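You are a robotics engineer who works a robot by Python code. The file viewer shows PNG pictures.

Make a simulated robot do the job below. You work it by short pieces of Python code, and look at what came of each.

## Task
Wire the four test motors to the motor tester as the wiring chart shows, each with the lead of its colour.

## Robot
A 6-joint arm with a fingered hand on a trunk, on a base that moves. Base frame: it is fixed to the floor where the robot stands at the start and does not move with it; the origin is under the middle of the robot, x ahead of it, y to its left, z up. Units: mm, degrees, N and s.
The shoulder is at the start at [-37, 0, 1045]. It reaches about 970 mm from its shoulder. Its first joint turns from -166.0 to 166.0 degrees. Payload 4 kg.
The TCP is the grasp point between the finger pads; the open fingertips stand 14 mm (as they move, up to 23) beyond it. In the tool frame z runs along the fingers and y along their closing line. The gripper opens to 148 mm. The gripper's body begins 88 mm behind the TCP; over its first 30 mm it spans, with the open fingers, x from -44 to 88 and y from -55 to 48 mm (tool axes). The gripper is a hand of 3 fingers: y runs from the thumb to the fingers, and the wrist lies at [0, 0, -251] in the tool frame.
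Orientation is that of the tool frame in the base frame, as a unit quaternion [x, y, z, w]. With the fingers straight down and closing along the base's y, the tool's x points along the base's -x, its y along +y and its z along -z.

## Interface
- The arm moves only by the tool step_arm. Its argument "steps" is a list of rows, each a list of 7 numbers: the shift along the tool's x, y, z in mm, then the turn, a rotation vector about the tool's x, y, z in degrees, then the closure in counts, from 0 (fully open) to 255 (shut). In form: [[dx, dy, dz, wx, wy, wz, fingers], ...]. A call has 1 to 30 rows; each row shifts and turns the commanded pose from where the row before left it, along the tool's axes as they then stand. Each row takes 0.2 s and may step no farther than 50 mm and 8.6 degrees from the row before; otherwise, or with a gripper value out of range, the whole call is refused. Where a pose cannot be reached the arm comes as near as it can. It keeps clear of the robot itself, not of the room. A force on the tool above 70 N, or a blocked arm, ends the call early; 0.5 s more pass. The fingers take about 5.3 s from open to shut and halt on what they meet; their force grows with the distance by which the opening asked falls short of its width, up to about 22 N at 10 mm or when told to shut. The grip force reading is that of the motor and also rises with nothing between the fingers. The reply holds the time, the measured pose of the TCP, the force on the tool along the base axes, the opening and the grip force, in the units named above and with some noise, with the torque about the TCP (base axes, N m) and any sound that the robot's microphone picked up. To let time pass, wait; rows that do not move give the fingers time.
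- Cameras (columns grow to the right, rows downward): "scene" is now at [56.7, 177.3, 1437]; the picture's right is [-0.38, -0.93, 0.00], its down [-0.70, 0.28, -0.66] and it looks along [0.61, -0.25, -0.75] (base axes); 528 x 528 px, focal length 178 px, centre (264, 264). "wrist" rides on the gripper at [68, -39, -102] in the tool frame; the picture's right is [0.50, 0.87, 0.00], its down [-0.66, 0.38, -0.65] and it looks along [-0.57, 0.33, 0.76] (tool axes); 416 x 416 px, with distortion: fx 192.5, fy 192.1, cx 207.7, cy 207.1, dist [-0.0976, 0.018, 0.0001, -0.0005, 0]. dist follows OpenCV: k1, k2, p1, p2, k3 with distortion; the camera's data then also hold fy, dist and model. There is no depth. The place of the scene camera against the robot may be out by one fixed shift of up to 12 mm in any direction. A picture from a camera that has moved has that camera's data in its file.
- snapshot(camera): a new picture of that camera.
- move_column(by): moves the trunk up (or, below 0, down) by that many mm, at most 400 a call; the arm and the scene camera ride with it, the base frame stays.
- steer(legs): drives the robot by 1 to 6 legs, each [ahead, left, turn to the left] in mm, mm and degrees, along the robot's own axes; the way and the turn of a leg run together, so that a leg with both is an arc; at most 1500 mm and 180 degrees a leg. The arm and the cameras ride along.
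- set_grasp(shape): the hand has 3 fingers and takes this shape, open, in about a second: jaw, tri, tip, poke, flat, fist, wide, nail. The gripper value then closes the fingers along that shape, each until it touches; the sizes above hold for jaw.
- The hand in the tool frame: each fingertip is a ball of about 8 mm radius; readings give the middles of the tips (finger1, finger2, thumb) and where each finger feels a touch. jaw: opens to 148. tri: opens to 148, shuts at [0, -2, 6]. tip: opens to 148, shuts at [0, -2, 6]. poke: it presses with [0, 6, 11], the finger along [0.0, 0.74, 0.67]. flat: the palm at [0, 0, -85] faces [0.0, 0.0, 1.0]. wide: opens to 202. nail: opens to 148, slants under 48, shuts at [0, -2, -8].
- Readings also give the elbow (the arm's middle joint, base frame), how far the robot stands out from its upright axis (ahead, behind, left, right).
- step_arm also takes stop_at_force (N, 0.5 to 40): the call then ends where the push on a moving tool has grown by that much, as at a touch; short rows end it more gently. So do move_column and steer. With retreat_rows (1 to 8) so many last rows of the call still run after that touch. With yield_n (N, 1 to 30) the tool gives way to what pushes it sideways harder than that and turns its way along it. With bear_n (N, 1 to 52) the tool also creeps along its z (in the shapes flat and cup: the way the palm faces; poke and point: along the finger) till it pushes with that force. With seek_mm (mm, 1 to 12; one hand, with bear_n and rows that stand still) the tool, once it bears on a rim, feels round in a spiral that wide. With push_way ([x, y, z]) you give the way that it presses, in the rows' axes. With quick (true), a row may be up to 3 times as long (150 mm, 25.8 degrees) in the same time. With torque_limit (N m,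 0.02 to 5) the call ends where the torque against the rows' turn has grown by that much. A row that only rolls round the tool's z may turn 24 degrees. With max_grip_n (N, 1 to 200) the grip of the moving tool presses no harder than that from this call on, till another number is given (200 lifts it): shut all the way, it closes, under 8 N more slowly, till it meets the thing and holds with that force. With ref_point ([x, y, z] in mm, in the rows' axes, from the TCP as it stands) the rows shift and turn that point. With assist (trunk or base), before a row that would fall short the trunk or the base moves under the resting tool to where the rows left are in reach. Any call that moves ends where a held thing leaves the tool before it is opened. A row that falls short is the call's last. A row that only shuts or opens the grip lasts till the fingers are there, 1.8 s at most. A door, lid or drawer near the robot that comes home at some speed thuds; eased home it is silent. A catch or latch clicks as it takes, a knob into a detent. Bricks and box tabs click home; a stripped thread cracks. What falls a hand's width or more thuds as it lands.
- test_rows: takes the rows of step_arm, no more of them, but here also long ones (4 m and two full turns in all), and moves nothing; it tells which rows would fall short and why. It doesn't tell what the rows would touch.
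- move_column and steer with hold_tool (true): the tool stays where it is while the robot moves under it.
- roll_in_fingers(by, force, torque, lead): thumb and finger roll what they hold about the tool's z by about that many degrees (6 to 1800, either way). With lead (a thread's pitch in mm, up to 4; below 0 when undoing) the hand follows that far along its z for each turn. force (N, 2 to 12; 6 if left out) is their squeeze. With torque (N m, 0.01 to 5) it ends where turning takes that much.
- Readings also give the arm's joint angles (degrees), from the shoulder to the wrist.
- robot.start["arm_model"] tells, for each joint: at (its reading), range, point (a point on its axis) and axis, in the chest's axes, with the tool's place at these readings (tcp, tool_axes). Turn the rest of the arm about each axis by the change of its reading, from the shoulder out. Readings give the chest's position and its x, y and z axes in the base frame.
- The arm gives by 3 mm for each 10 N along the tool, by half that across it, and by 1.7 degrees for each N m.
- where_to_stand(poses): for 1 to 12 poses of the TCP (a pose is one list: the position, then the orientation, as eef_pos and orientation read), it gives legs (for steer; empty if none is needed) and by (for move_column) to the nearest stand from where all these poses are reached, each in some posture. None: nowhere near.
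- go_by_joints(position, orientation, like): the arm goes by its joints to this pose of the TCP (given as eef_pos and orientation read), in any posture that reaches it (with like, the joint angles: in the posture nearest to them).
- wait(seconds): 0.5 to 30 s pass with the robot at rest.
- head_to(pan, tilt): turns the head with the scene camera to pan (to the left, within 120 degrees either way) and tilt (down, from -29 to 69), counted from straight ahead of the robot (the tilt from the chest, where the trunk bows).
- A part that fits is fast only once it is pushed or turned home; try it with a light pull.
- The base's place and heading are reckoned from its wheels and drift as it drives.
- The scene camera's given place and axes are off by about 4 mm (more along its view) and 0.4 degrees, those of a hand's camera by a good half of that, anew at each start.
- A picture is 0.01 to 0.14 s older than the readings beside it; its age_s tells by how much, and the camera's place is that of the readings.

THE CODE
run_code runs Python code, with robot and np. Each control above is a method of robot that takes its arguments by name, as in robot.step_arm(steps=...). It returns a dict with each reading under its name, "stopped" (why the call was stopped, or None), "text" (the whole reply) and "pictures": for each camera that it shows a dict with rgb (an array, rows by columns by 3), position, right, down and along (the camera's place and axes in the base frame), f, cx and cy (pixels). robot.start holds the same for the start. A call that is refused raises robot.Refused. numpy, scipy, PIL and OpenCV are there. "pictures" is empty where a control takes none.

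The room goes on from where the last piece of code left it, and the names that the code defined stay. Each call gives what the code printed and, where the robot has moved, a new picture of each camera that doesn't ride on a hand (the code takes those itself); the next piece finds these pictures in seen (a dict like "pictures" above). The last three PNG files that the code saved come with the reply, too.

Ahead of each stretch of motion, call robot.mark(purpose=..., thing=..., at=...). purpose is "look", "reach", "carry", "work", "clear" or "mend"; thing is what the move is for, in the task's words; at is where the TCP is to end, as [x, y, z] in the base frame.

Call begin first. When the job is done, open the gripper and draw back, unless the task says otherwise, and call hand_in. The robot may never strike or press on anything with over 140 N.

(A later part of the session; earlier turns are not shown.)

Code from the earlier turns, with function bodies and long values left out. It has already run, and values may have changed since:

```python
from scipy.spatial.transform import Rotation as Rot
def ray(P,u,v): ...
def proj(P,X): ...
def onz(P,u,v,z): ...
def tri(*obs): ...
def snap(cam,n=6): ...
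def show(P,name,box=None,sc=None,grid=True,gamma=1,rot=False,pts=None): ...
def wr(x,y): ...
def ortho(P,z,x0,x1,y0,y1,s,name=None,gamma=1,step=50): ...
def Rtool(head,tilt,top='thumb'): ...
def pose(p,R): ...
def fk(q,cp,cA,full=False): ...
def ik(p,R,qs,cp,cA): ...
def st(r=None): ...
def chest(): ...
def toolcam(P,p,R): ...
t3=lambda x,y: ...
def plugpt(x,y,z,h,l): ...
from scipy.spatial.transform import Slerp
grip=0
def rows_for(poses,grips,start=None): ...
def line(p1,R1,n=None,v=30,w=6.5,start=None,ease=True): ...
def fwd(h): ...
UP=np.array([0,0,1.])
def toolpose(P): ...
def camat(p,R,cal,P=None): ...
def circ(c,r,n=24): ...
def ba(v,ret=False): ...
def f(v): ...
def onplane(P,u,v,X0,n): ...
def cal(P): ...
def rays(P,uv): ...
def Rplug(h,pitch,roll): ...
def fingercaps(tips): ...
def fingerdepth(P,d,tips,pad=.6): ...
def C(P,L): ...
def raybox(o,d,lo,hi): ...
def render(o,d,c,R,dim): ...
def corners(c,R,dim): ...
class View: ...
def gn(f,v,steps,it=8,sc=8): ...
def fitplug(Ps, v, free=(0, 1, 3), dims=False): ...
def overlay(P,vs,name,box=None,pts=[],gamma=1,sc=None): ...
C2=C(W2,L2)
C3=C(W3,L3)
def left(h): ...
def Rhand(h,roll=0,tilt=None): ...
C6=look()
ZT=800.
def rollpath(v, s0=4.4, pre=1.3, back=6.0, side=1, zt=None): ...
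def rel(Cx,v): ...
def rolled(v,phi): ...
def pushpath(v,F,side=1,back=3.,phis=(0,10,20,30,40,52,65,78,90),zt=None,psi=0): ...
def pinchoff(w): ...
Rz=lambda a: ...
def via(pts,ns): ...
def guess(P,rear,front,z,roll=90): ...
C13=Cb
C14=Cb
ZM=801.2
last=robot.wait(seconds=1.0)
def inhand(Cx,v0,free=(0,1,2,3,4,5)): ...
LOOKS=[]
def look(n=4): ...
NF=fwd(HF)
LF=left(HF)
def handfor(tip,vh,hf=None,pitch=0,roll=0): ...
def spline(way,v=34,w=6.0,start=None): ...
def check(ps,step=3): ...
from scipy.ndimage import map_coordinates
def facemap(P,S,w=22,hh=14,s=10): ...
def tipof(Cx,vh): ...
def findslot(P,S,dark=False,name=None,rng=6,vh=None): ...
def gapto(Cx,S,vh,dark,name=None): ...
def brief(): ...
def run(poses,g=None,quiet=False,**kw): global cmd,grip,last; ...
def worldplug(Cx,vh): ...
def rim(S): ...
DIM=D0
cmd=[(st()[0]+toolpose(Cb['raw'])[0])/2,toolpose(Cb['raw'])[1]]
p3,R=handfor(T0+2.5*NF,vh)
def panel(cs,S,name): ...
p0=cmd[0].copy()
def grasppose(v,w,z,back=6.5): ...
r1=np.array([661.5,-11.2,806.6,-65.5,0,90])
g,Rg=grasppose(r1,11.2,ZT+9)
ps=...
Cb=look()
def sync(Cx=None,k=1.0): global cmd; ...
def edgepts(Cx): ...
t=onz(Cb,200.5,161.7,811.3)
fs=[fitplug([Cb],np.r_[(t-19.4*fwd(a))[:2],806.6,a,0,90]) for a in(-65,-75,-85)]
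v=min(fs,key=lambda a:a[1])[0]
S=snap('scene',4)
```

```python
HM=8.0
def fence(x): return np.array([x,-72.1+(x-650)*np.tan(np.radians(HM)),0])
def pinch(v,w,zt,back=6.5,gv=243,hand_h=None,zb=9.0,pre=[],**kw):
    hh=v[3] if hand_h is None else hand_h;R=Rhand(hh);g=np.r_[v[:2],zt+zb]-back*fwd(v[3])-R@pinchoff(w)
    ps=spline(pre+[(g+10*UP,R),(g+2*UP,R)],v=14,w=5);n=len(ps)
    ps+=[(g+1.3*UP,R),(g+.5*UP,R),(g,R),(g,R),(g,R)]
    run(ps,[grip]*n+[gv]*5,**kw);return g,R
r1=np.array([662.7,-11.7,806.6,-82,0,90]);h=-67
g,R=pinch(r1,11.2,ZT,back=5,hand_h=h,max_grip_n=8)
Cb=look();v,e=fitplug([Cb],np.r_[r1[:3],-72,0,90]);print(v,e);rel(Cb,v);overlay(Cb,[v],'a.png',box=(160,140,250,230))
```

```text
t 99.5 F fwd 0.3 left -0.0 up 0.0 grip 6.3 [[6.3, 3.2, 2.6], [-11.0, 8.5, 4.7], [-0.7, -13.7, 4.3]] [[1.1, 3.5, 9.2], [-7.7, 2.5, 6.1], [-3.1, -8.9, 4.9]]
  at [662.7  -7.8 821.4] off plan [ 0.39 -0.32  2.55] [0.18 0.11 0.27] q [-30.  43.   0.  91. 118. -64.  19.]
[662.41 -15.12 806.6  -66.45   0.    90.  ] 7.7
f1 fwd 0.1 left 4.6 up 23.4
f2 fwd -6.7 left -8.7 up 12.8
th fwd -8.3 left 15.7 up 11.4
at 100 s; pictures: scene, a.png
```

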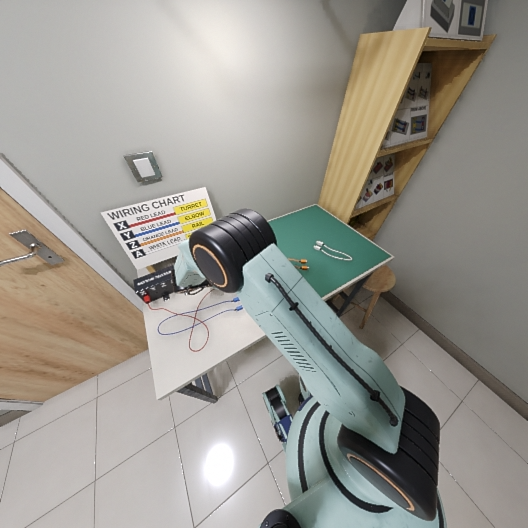

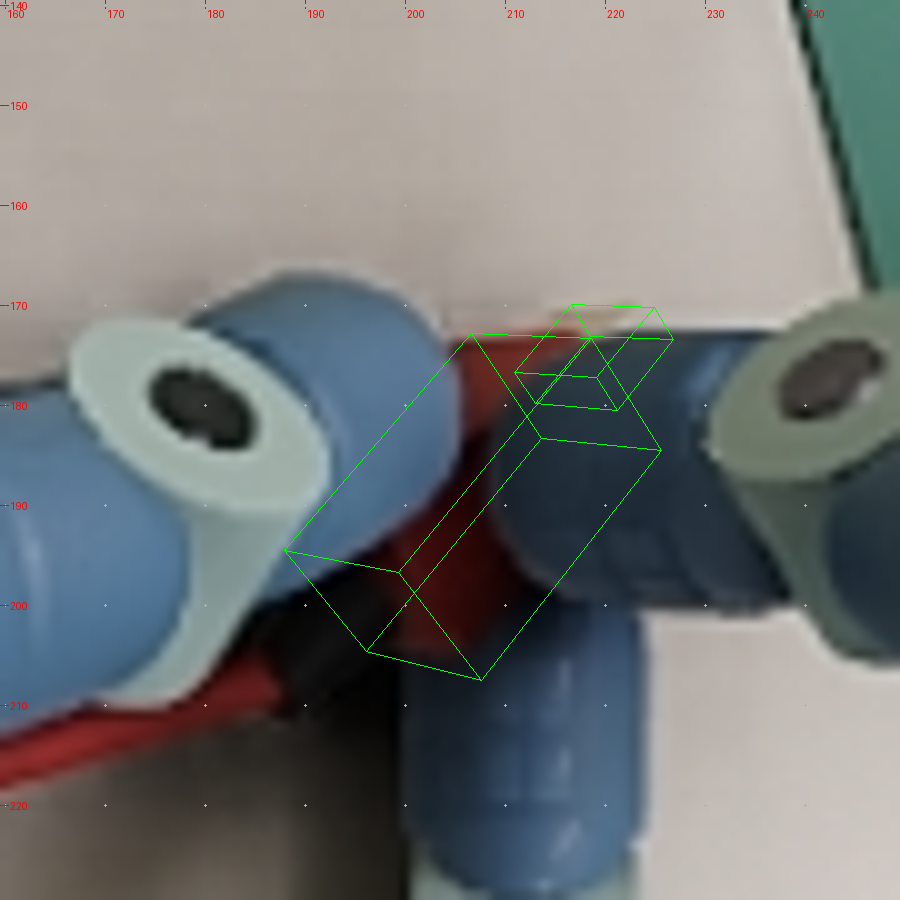

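```python
def tofence(x,hh,zt,lift=9,way=[],gap=3.5):
    R=Rhand(hh);tp=last['touch'];m=(np.array(tp[1])+tp[2])/2 if tp and tp[1] and tp[2] else pinchoff(11.2)
    e=fence(x)+(5.6+gap)*left(HM)-R@m;e[2]=cmd[0][2]+ZT-zt+.3
    robot.mark(purpose='carry',thing=THING+' (to the edge of the mat, to tip it flat)',at=e.tolist())
    Rm=Slerp([0,1],Rot.from_matrix([cmd[1],R]))([.1,.92]).as_matrix()
    u=e-cmd[0];u=u/np.linalg.norm(u)*4
    ps=spline([(cmd[0]+lift*UP+u,Rm[0])]+way+[(e+lift*UP*.8-u,Rm[1]),(e,R)],v=26)
    assert check(ps);run(ps,quiet=True)
    run([(e,R)],GQ)
GQ=218;THING='red lead, second plug'
tofence(650,18,ZT)
Cb=look();c=fence(655)+9*left(HM)
def fitany(Cx,c,h,zt,rolls=(0,25,55,90,120,155)):
    hz=lambda a:DIM[1]/2*abs(np.sin(np.radians(a)))+DIM[2]/2*abs(np.cos(np.radians(a)))
    fs=[fitplug([Cx],[c[0],c[1],zt+hz(a),h,0,a],free=(0,1,3,5)) for a in rolls];fs.sort(key=lambda a:a[1]);print([(round(f[0][5]),f[1]) for f in fs]);v=fs[0][0]
    d=v[:3]-Cx['position'];v[:3]+=d*(zt+hz(v[5])-v[2])/d[2];v,e=fitplug([Cx],v,free=(0,1,3,5));print(v,e);return v
v=fitany(Cb,c,8,ZT,(60,90,120));rel(Cb,v);print('gap to fence',(v[:3]-fence(650))@left(HM)-5.6);overlay(Cb,[v],'a.png',box=(150,130,260,240));show(Cb,'b.png',sc=3)
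```

```text
n 17 min [-30.  26.  93. -25. -63.  20.   0.] max [  1.  42. 132. 116. -36.  67.   0.] maxstep [ 3.  2.  5. 12.  4.  4.  0.]
t 104.2 F fwd -0.1 left -0.2 up 0.2 grip 0.1 [[9.4, 4.7, 2.5], [-13.3, 8.4, 4.8], [0.0, -16.7, 4.6]] [None, [-21.3, 8.0, 9.7], None]
  at [646.9 -62.1 819.3] off plan [-1.96  1.02  0.15] [-0.14  0.01  0.14] q [  2.  27.   0. 131. -25. -37.  67.]
[(89, 9.4), (89, 10.2), (61, 12.3)]
[652.44 -62.8  806.86   4.58   0.    88.86] 10.2
f1 fwd 3.8 left 3.7 up 25.8
f2 fwd -2.8 left -12.9 up 11.1
th fwd -10.2 left 14.5 up 10.4
gap to fence 3.2678121067699077
at 104 s; pictures: scene, a.png, b.png
```

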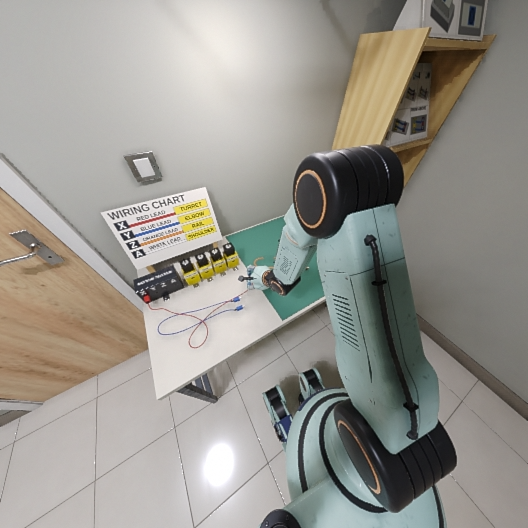

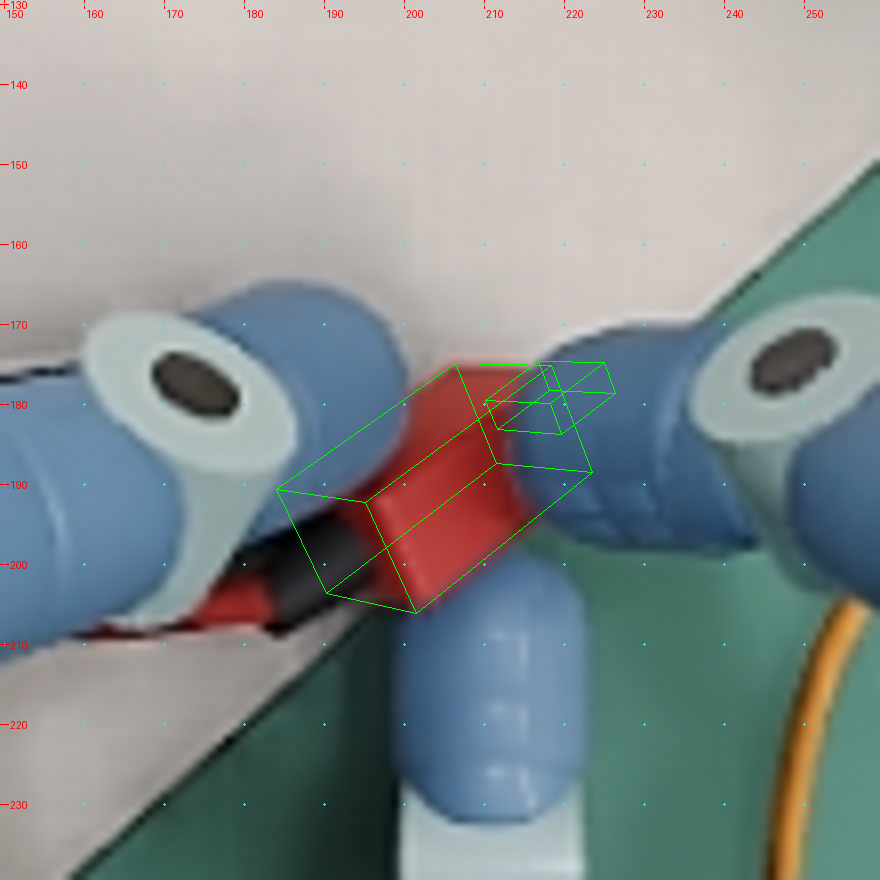

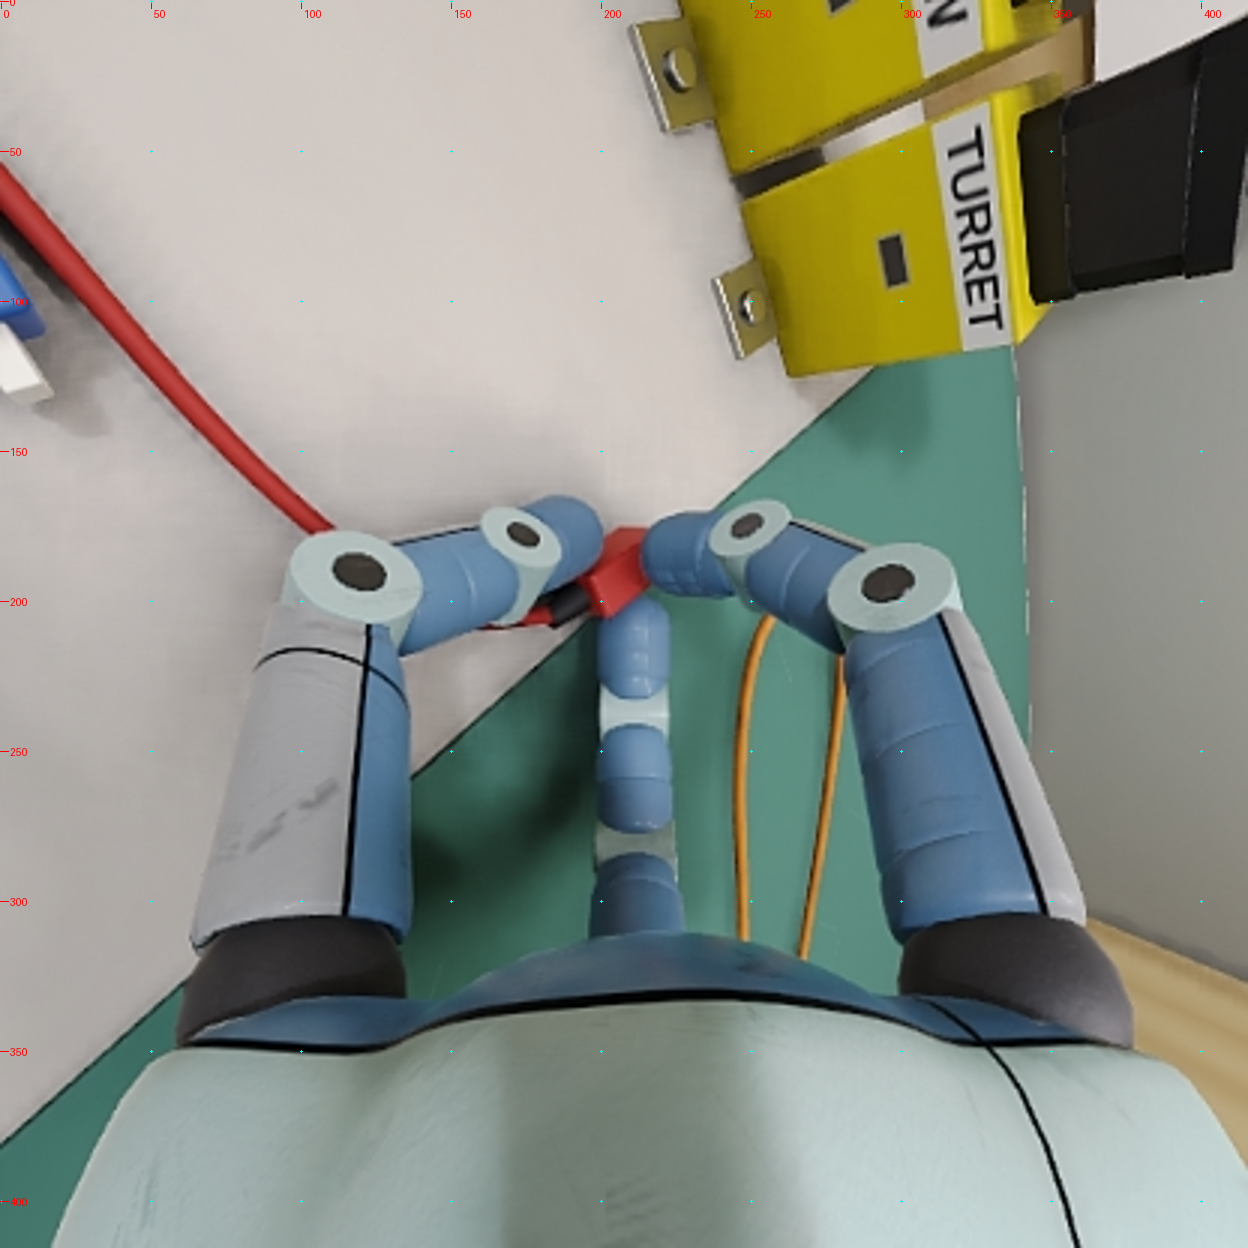

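```python
print(last['finger_gap']);h=HM
vf=np.r_[(fence(650)+((v[:3]-fence(650))@fwd(HM))*fwd(HM)+5.6*left(HM))[:2],806.75,HM,0,90]
robot.mark(purpose='work',thing=THING+' (tip it flat)',at=(cmd[0]-30*left(HM)+10*UP).tolist())
R=Rhand(HM);a=np.r_[v[:2],ZT+11.5]-3*fwd(HM)+19*left(HM)-R@[0,-22,5.6]
run(line(a,R,n=3),206)
PP=pushpath(vf,np.array(last['fingertips'][2]),side=1,zt=ZT+.6,back=3,phis=(0,8,17,27,38,50,62,75,88))
run(PP,206)
Cb=look();v=fitany(Cb,vf[:3]-12*left(HM),HM,ZM,(180,155,120,90));rel(Cb,v);overlay(Cb,[v],'a.png',box=(130,130,240,240));show(Cb,'b.png',box=(130,130,240,240))
```

```text
19.8
t 105.4 F fwd -0.3 left 0.5 up 1.2 grip 0.0 [[19.8, 10.7, 6.0], [-22.0, 13.1, 6.1], [0.1, -21.6, 5.5]] [None, [-22.5, 8.4, 15.1], None]
  at [652.2 -62.3 824.6] off plan [-0.44  0.53  1.18] [0.03 0.07 0.35] q [ -3.  26.   0. 131.  -6. -36.  61.]
t 107.9 F fwd 0.5 left 1.1 up 6.1 grip 0.1 [[19.8, 10.7, 6.0], [-19.3, 10.9, 6.7], [0.5, -20.0, 5.8]] [None, None, [-6.0, -21.5, 13.7]]
  at [656.9 -98.  833.6] off plan [-0.49 -0.51  1.89] [ 0.34 -0.07  0.36] q [  2.  25.   0. 131. -15. -35.  66.]
[(176, 10.6), (174, 10.7), (85, 12.7), (114, 14.8)]
[653.71 -76.27 807.24  -1.87   0.   173.22] 10.6
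f1 fwd 22.4 left -17.1 up 45.9
f2 fwd 4.2 left -40.4 up 20.3
th fwd -1.9 left -4.2 up 22.3
at 108 s; pictures: scene, a.png, b.png
```

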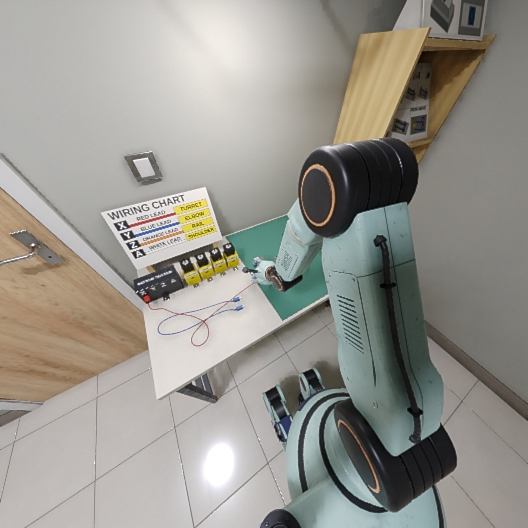

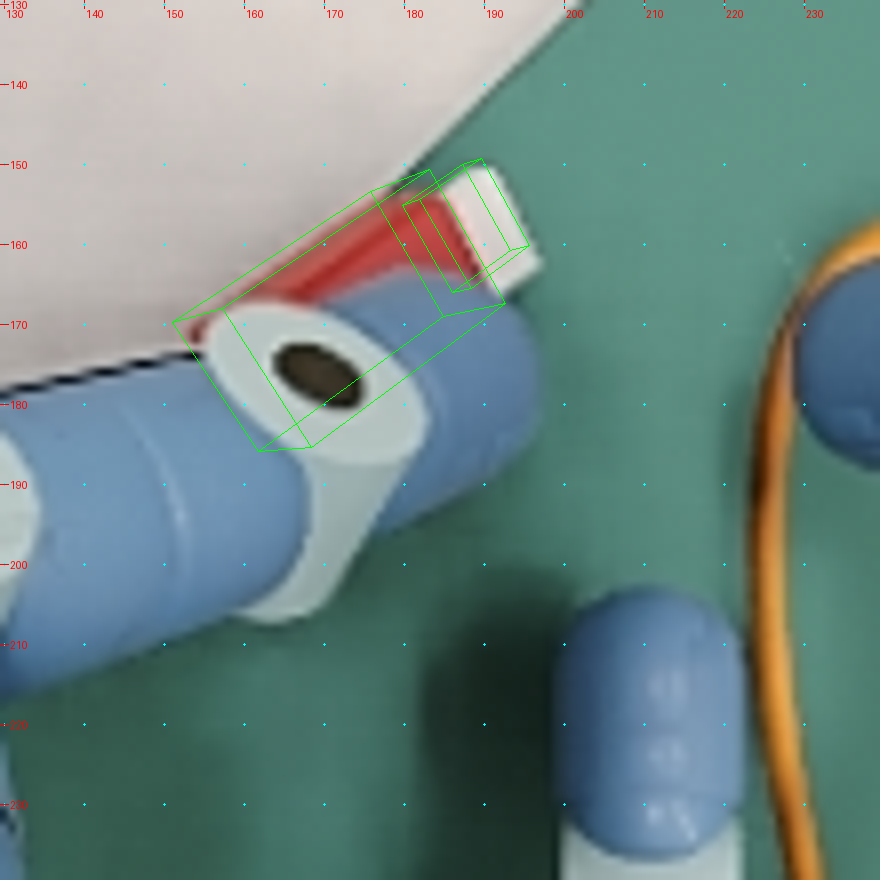

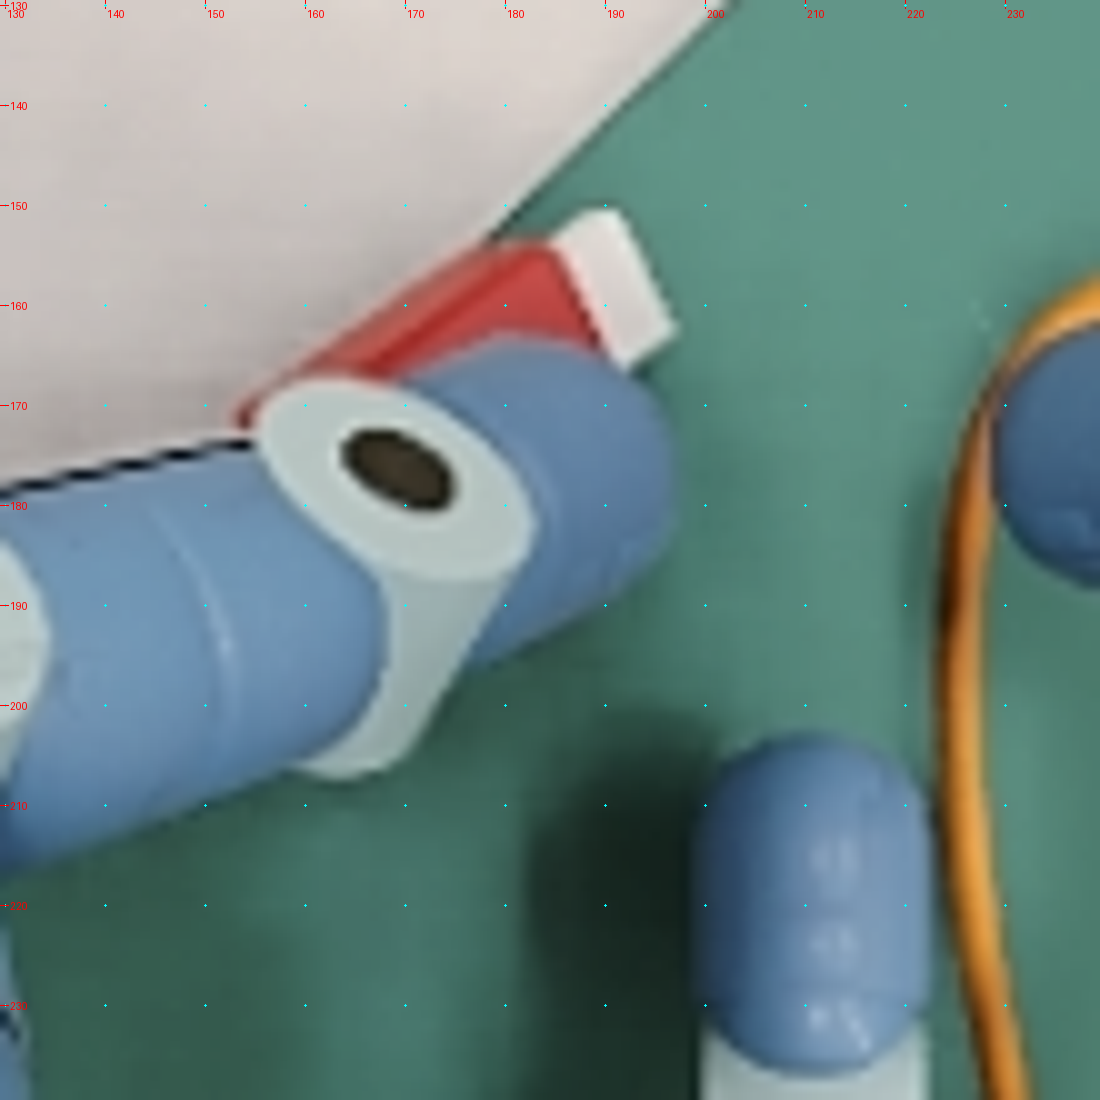

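```python
ZM=802.2
v,e=fitplug([Cb],[653,-75.7,ZM+5.6,0,0,180]);print(v,e);rel(Cb,v)
h=v[3]*.6+HM*.4;R=Rhand(h);c=np.r_[v[:2],ZM]
robot.mark(purpose='reach',thing=THING,at=grasppose(v,13.5,ZM+8.5)[0].tolist())
ps=[];
for (u,z,b,r,hh) in((2,20,3.5,20.5,7),(8.5,19.7,5,19,5),(13.5,16.5,6.5,18.7,h),(15.8,11,7.3,18.7,h),(16,8.8,7.3,18.7,h)):
    Rk=Rhand(hh);ps.append((c+u*left(v[3])+z*UP-b*fwd(v[3])-Rk@[0,-r,5.7],Rk))
run(ps,218)
Cb=look();v=fitany(Cb,v[:3]+2*left(h),v[3],ZM,(180,155,120,90));rel(Cb,v);overlay(Cb,[v],'a.png',box=(150,140,250,240));show(Cb,'b.png',box=(150,140,250,240))
```

```text
[653.21 -75.25 807.8   -2.95   0.   180.  ] 11.0
f1 fwd 23.2 left -17.7 up 45.9
f2 fwd 5.5 left -41.3 up 20.3
th fwd -1.2 left -5.2 up 22.3
t 109.3 F fwd 0.2 left 1.6 up 2.6 grip 0.1 [[15.7, 9.3, 5.9], [-15.6, 8.4, 6.2], [0.5, -19.1, 6.1]] [None, None, [-3.9, -15.1, 9.6]]
  at [648.1 -75.  823.5] off plan [-1.07  0.04  1.74] [ 0.    0.01 -0.19] q [ -5.  26.   0. 132.   5. -37.  58.]
[(121, 9.9), (123, 10.4), (201, 12.4), (161, 12.8)]
[652.86 -69.77 810.88   7.89   0.   123.  ] 10.4
f1 fwd 11.6 left -6.3 up 33.0
f2 fwd -8.2 left -19.0 up 12.3
th fwd -4.5 left 12.6 up 12.5
at 109 s; pictures: scene, a.png, b.png
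```

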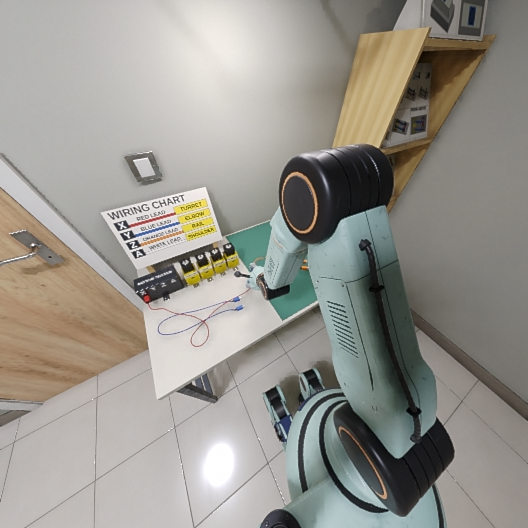

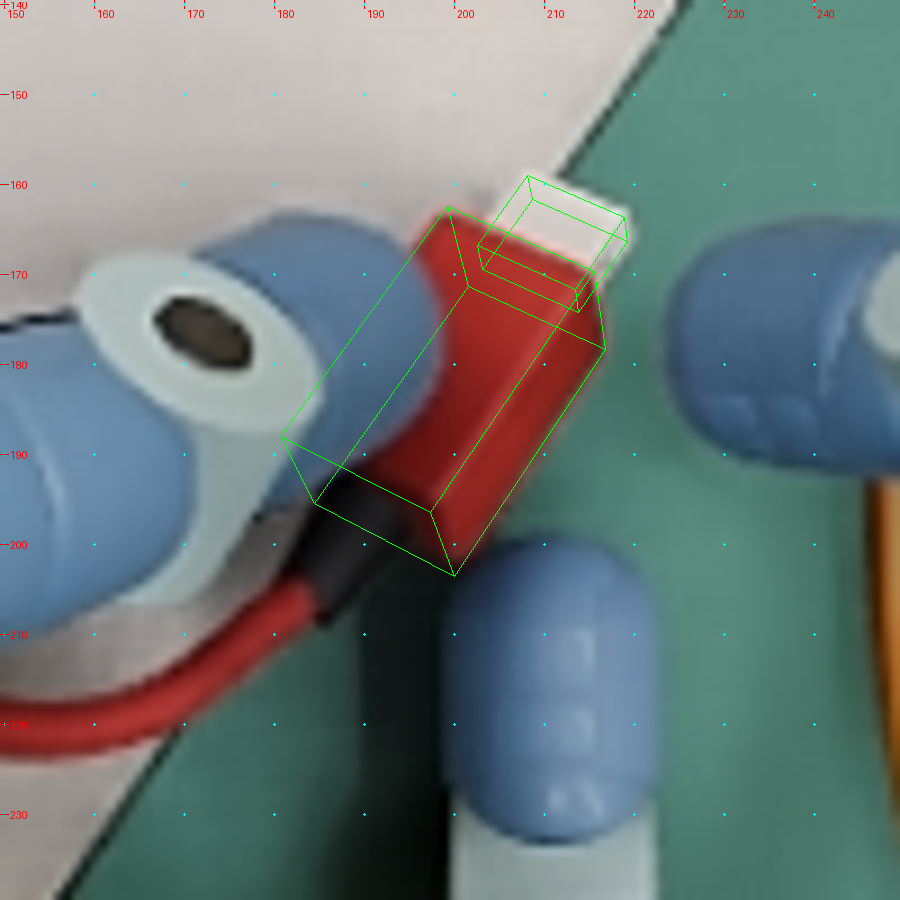

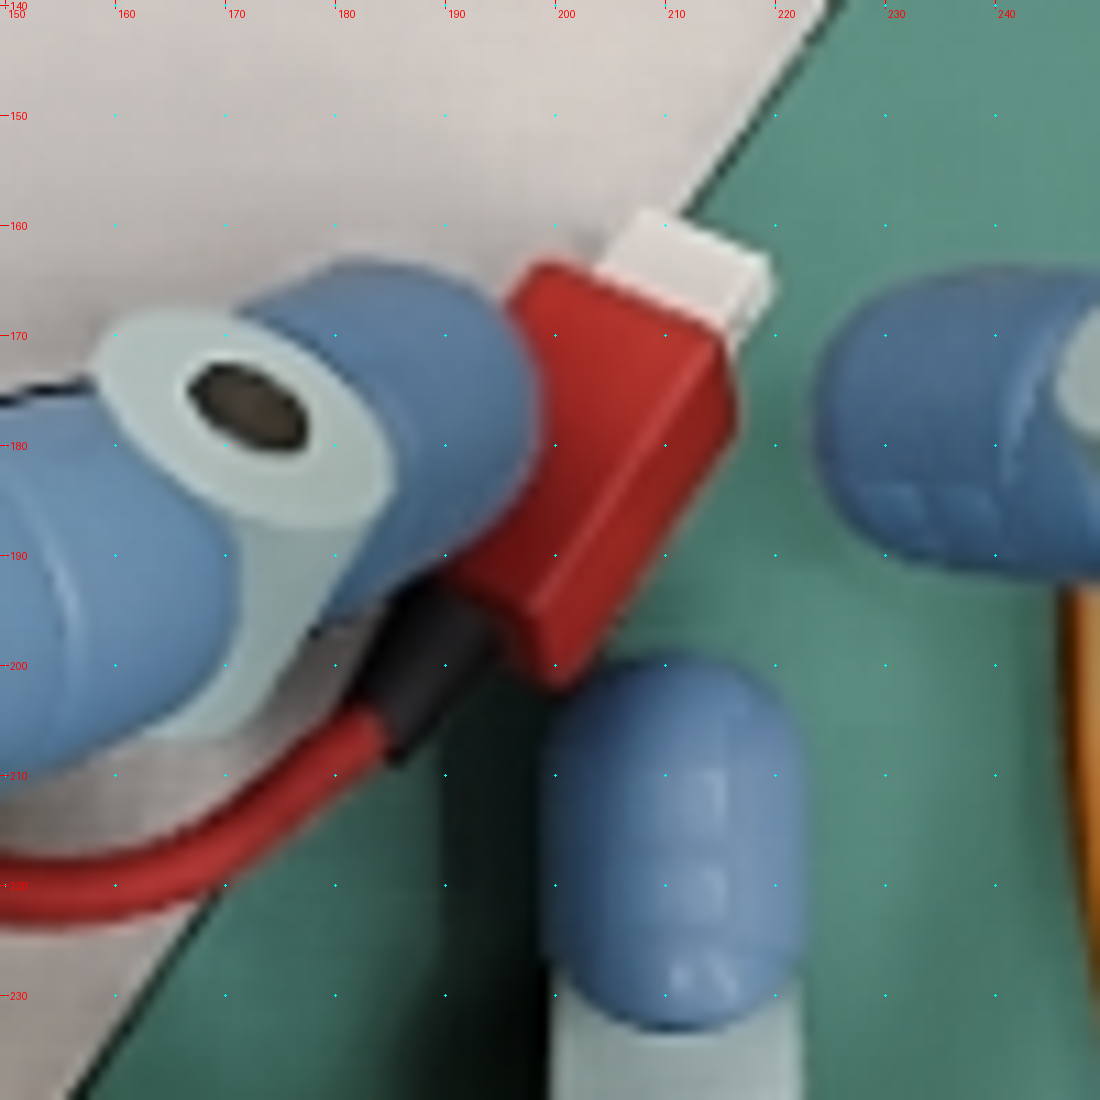

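```python
def tippath(x,phis,r0=18.7,r1=17.6,back0=3.5,back1=7.):
    R=Rhand(HM);o=fence(x)+ZM*UP;ps=[]
    add=lambda u,z,b,r:ps.append((o-u*left(HM)+z*UP-b*fwd(HM)-R@[0,-r,5.7],R))
    for phi in phis:
        f=np.radians(phi);a=np.interp(phi,[0,20,45,70,90],[10,9.7,8,6,3.5]);add(-19.4*np.cos(f)+a*np.sin(f),19.4*np.sin(f)+a*np.cos(f),np.interp(phi,[45,90],[back0,back1-1]),np.interp(phi,[30,70],[r0,r1]))
    n=len(ps)
    for u,z in((-.5,19.),(-4.3,18.1),(-7,15.8),(-8.5,12),(-9,8.5)):add(u,z,back1,r1)
    return ps,n
robot.mark(purpose='mend',thing=THING+' (tip it flat)',at=cmd[0].tolist())
ps,n=tippath(653,(25,36,48,60,72,83,90));h=HM
run(ps,222)
Cb=look();v=fitany(Cb,fence(653)-4*left(HM),HM,ZM,(180,155,120));rel(Cb,v);print((v[:3]-fence(650))@left(HM));overlay(Cb,[v],'a.png',box=(150,140,250,240));show(Cb,'b.png',box=(150,140,250,240))
```

```text
t 112.3 F fwd 0.6 left 4.4 up 7.5 grip 0.1 [[15.7, 9.3, 5.9], [-15.4, 8.9, 6.2], [-0.1, -19.3, 5.9]] [None, None, [-4.4, -16.0, 8.5]]
  at [647.9 -77.3 824.9] off plan [-0.67  1.3   3.85] [ 0.33 -0.12  0.12] q [ -1.  26.   0. 132.  -9. -37.  63.]
[(122, 9.0), (212, 11.0), (155, 11.7)]
[650.62 -67.87 810.89   9.45   0.   122.41] 8.6
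f1 fwd 11.9 left -7.6 up 33.0
f2 fwd -6.3 left -22.2 up 12.5
th fwd -6.3 left 9.9 up 12.3
4.103721579227677
at 112 s; pictures: scene, a.png, b.png
```

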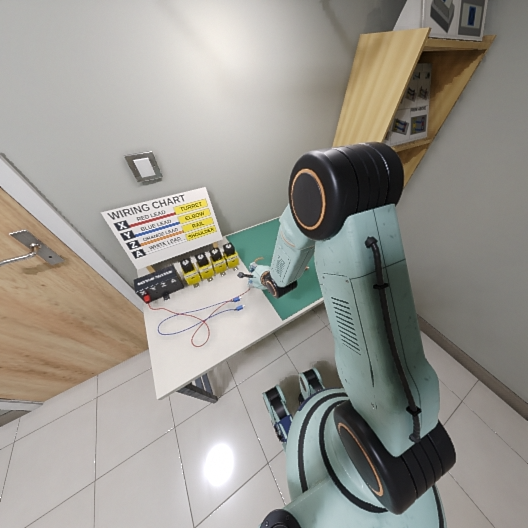

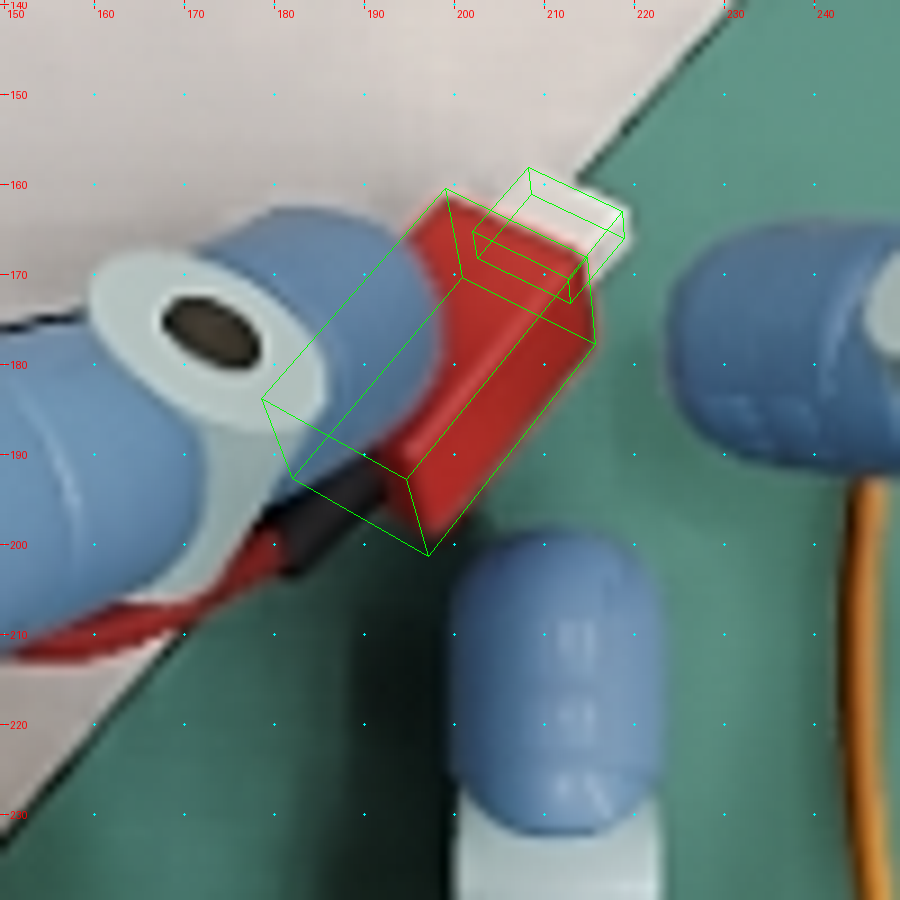

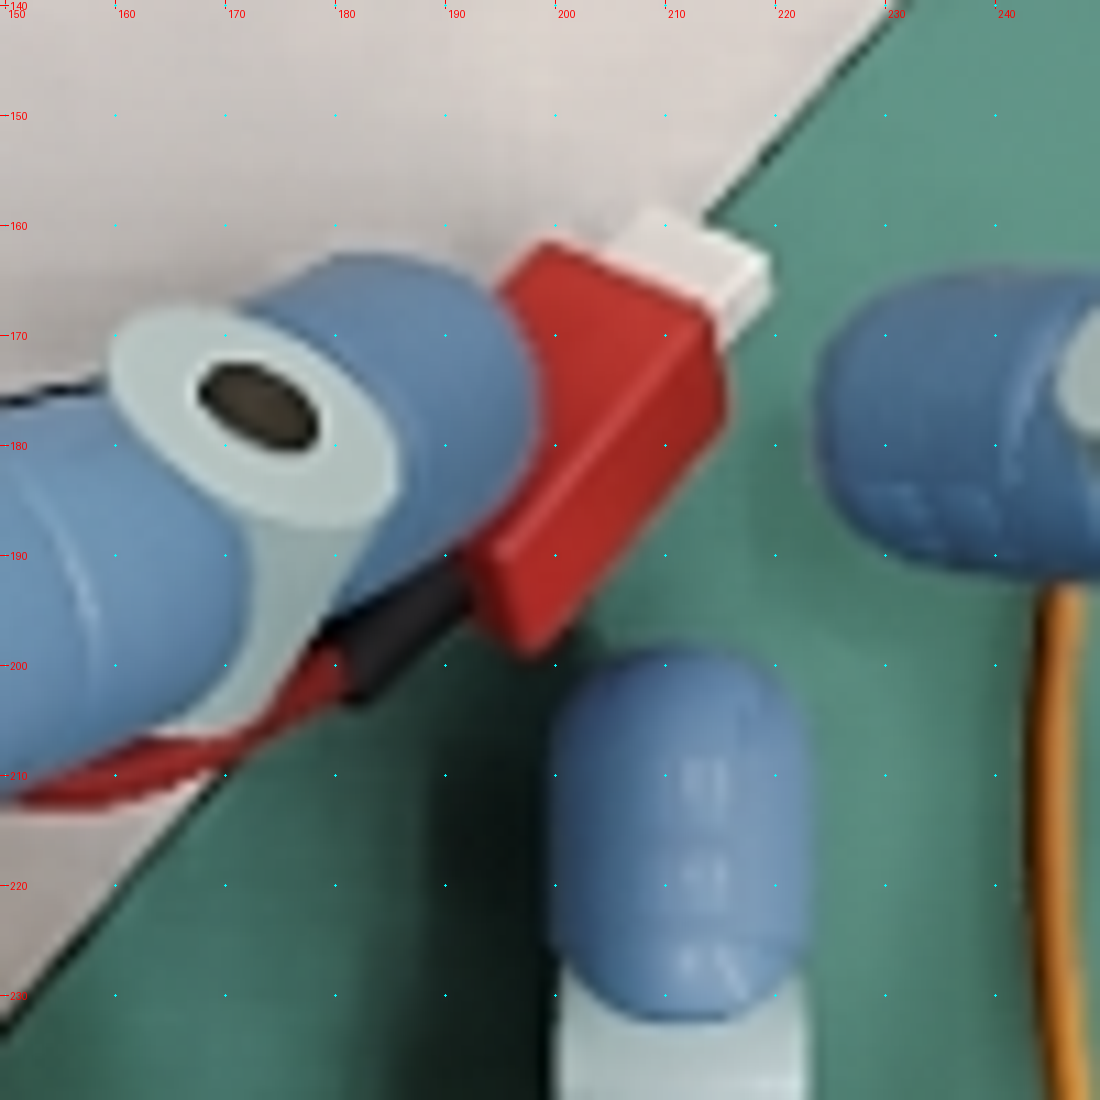

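```python
def sweep(o,h,side=1,over=0.,tips=None,phis=(0,10,20,31,43,56,70,82,90),yaw=20,back=(5,7.3),end=0.,lead=2.5):
    # o: pivot (on the surface the plug falls onto), beside the plug's middle.  side=1: roll right, finger2 leads; side=-1: roll left, thumb leads
    tips=np.array(tips if tips is not None else last['fingertips']);F=tips[1] if side==1 else tips[2];D=np.linalg.norm(tips[1]-tips[2]);rt=-side*left(h);ps=[]
    def add(u,z,b,yw,psi):
        R=Rot.from_rotvec(fwd(h)*side*psi,degrees=True).as_matrix()@Rhand(h-side*yw);ps.append((o+u*rt+z*UP-b*fwd(h)-R@F,R))
    add(-19.4-lead,11.3-over,back[0],yaw,0)
    for phi in phis:
        f=np.radians(phi);a=np.interp(phi,[0,20,45,70,90],[12.2,12,10.5,9,8])-over
        add(-19.4*np.cos(f)+a*np.sin(f),19.4*np.sin(f)+a*np.cos(f),back[0],yaw*np.interp(phi,[25,90],[1,.3]),-np.interp(phi,[0,60],[0,16]))
    n=len(ps);e=13.5-over-.3*over
    for u,z,yw,psi in((e,19.3,.12,-17),(e+4.7,18.2,0,-16),(e+8.3,15,0,-11),(e+10.3+end*.5,11.5,0,-5),(e+11+end,8.7,0,0)):add(u,z,back[1],yaw*yw,psi)
    return ps,n
NOM=lambda g:np.array([[.866,.5,0],[-.866,.5,0],[0,-1,0]])*(82-74*g/255)+[0,0,5.9]
ps,n=sweep(fence(651)+ZM*UP,HM,over=2.2,lead=5,tips=NOM(218))
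robot.mark(purpose='mend',thing=THING+' (tip it flat)',at=ps[-1][0].tolist())
w=spline([(cmd[0]+9*left(HM)+9*UP,Rhand(5)),(cmd[0]+22*left(HM)+15*UP,Rhand(-3)),(ps[0][0]+9*UP,ps[0][1]),(ps[0][0]+2*UP,ps[0][1])],v=13)
run(w,218)
Cb=look();v=fitany(Cb,fence(651)+5*left(HM),HM,ZT,(90,120));rel(Cb,v);print((v[:3]-fence(650))@left(HM));overlay(Cb,[v],'a.png',box=(170,170,270,270));show(Cb,'b.png',sc=3)
```

```text
t 114.1 F fwd -0.4 left 0.6 up 0.4 grip 0.0 [[15.7, 9.3, 5.9], [-16.4, 8.6, 5.3], [-0.6, -19.1, 6.1]] None
  at [649.4 -35.5 825.2] off plan [ 1.53 -2.49  0.99] [0.19 0.19 0.31] q [-17.  28.   0. 128.  40. -38.  45.]
[(115, 6.8), (74, 7.6)]
[656.97 -69.57 808.49   6.61   0.   114.97] 6.8
f1 fwd 12.4 left 31.6 up 34.0
f2 fwd -10.9 left 23.1 up 13.6
th fwd -0.3 left 53.2 up 13.0
1.5399849590609365
at 114 s; pictures: scene, a.png, b.png
```

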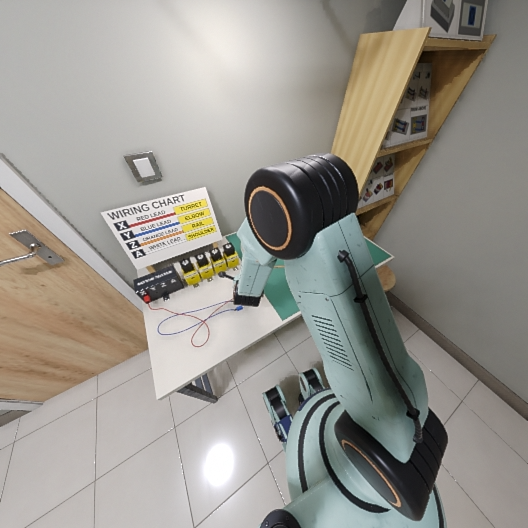

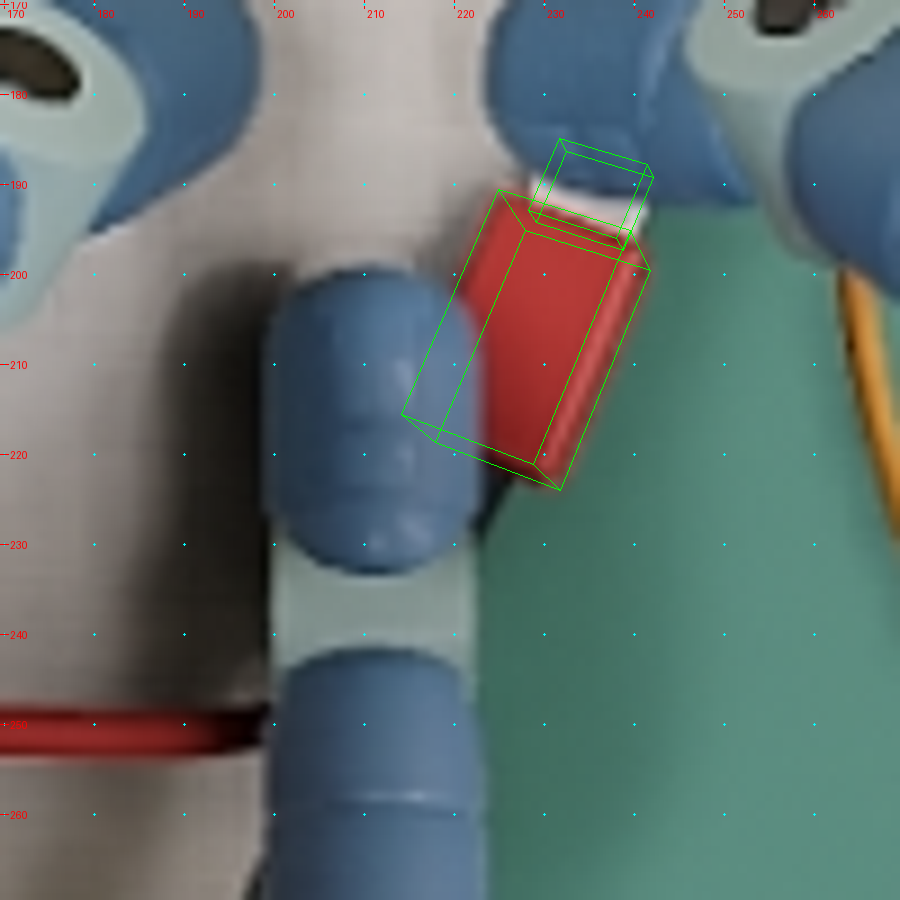

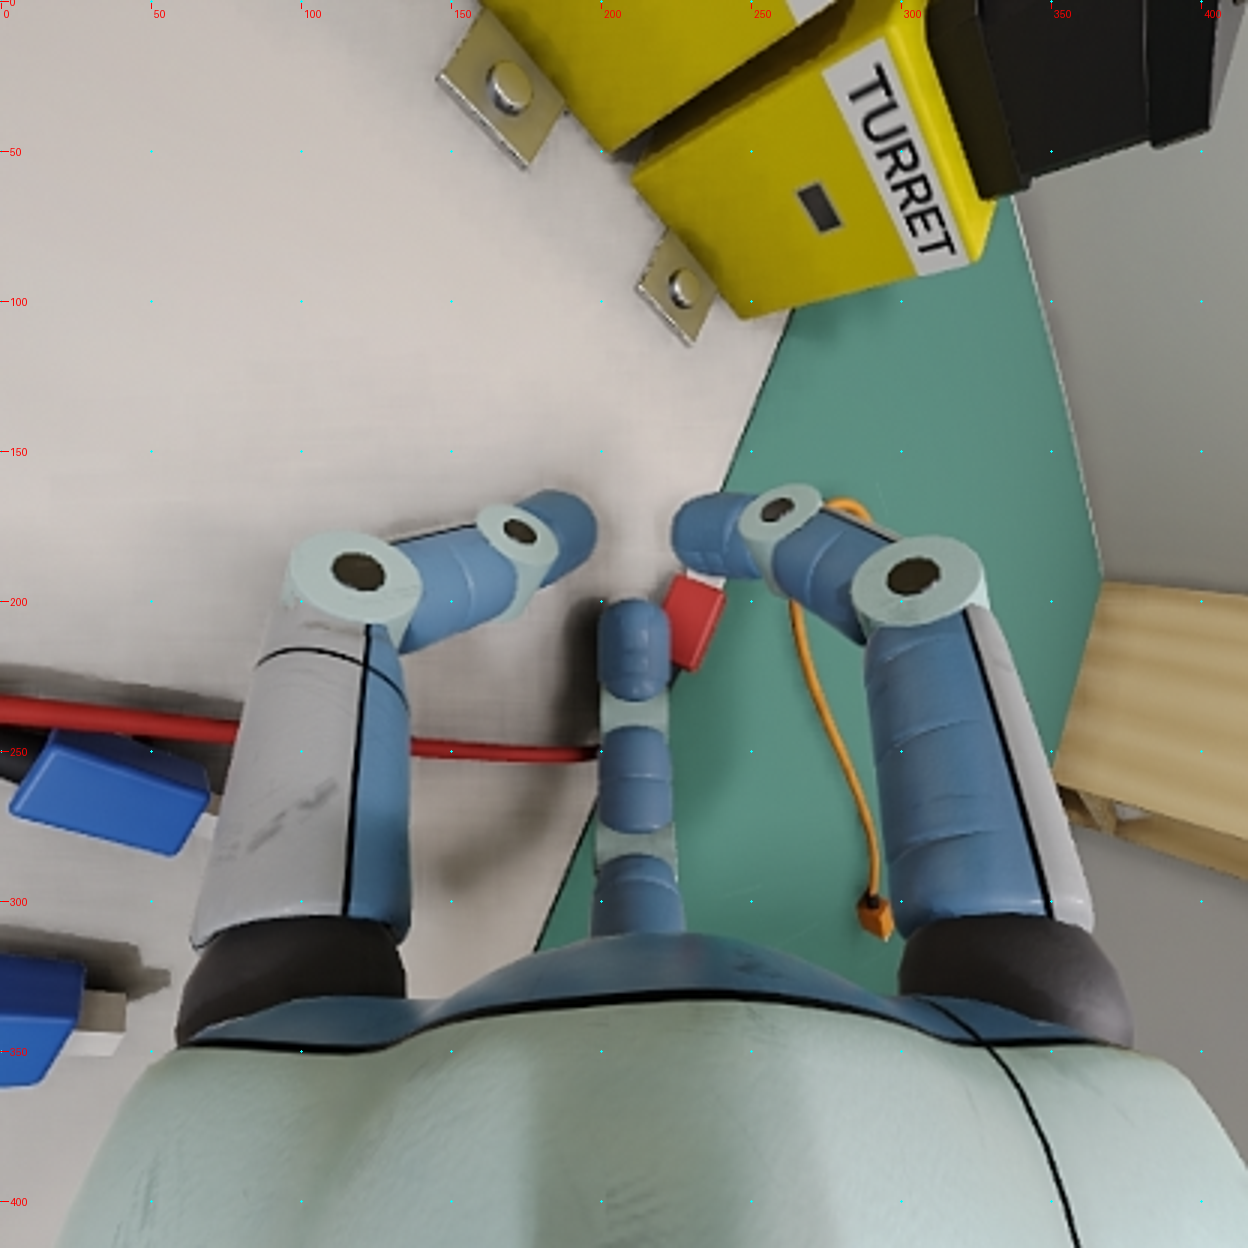

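```python
E=edgepts(Cb);print(np.median(E[:,1]-[fence(x)[1] for x in E[:,0]]))
ps,n=sweep(fence(656)+ZM*UP,HM,over=2.2,lead=5,phis=(8,20,31,43,56,70,82,90),end=1)
run(ps[1:],218)
Cb=look();v=fitany(Cb,fence(656)-7*left(HM),HM,ZM,(180,155,120));rel(Cb,v);print((v[:3]-fence(650))@left(HM));overlay(Cb,[v],'a.png',box=(150,140,250,240));show(Cb,'b.png',box=(150,140,250,240))
```

```text
0.8971415708326553
t 117.1 F fwd 0.1 left -1.1 up -0.2 grip 0.0 [[15.7, 9.3, 5.9], [-16.4, 8.6, 5.3], [-0.6, -19.1, 6.1]] None
  at [652.  -78.8 822.4] off plan [-0.41  0.02  0.59] [0.1  0.24 0.08] q [ -1.  27.   0. 131.  -9. -36.  62.]
[(178, 8.2), (178, 8.6), (131, 11.1)]
[655.93 -78.35 808.03   8.53   0.   177.25] 8.4
f1 fwd 12.7 left 0.3 up 31.0
f2 fwd -6.8 left -14.9 up 10.5
th fwd -6.1 left 17.0 up 9.9
-7.016587193306066
at 117 s; pictures: scene, a.png, b.png
```

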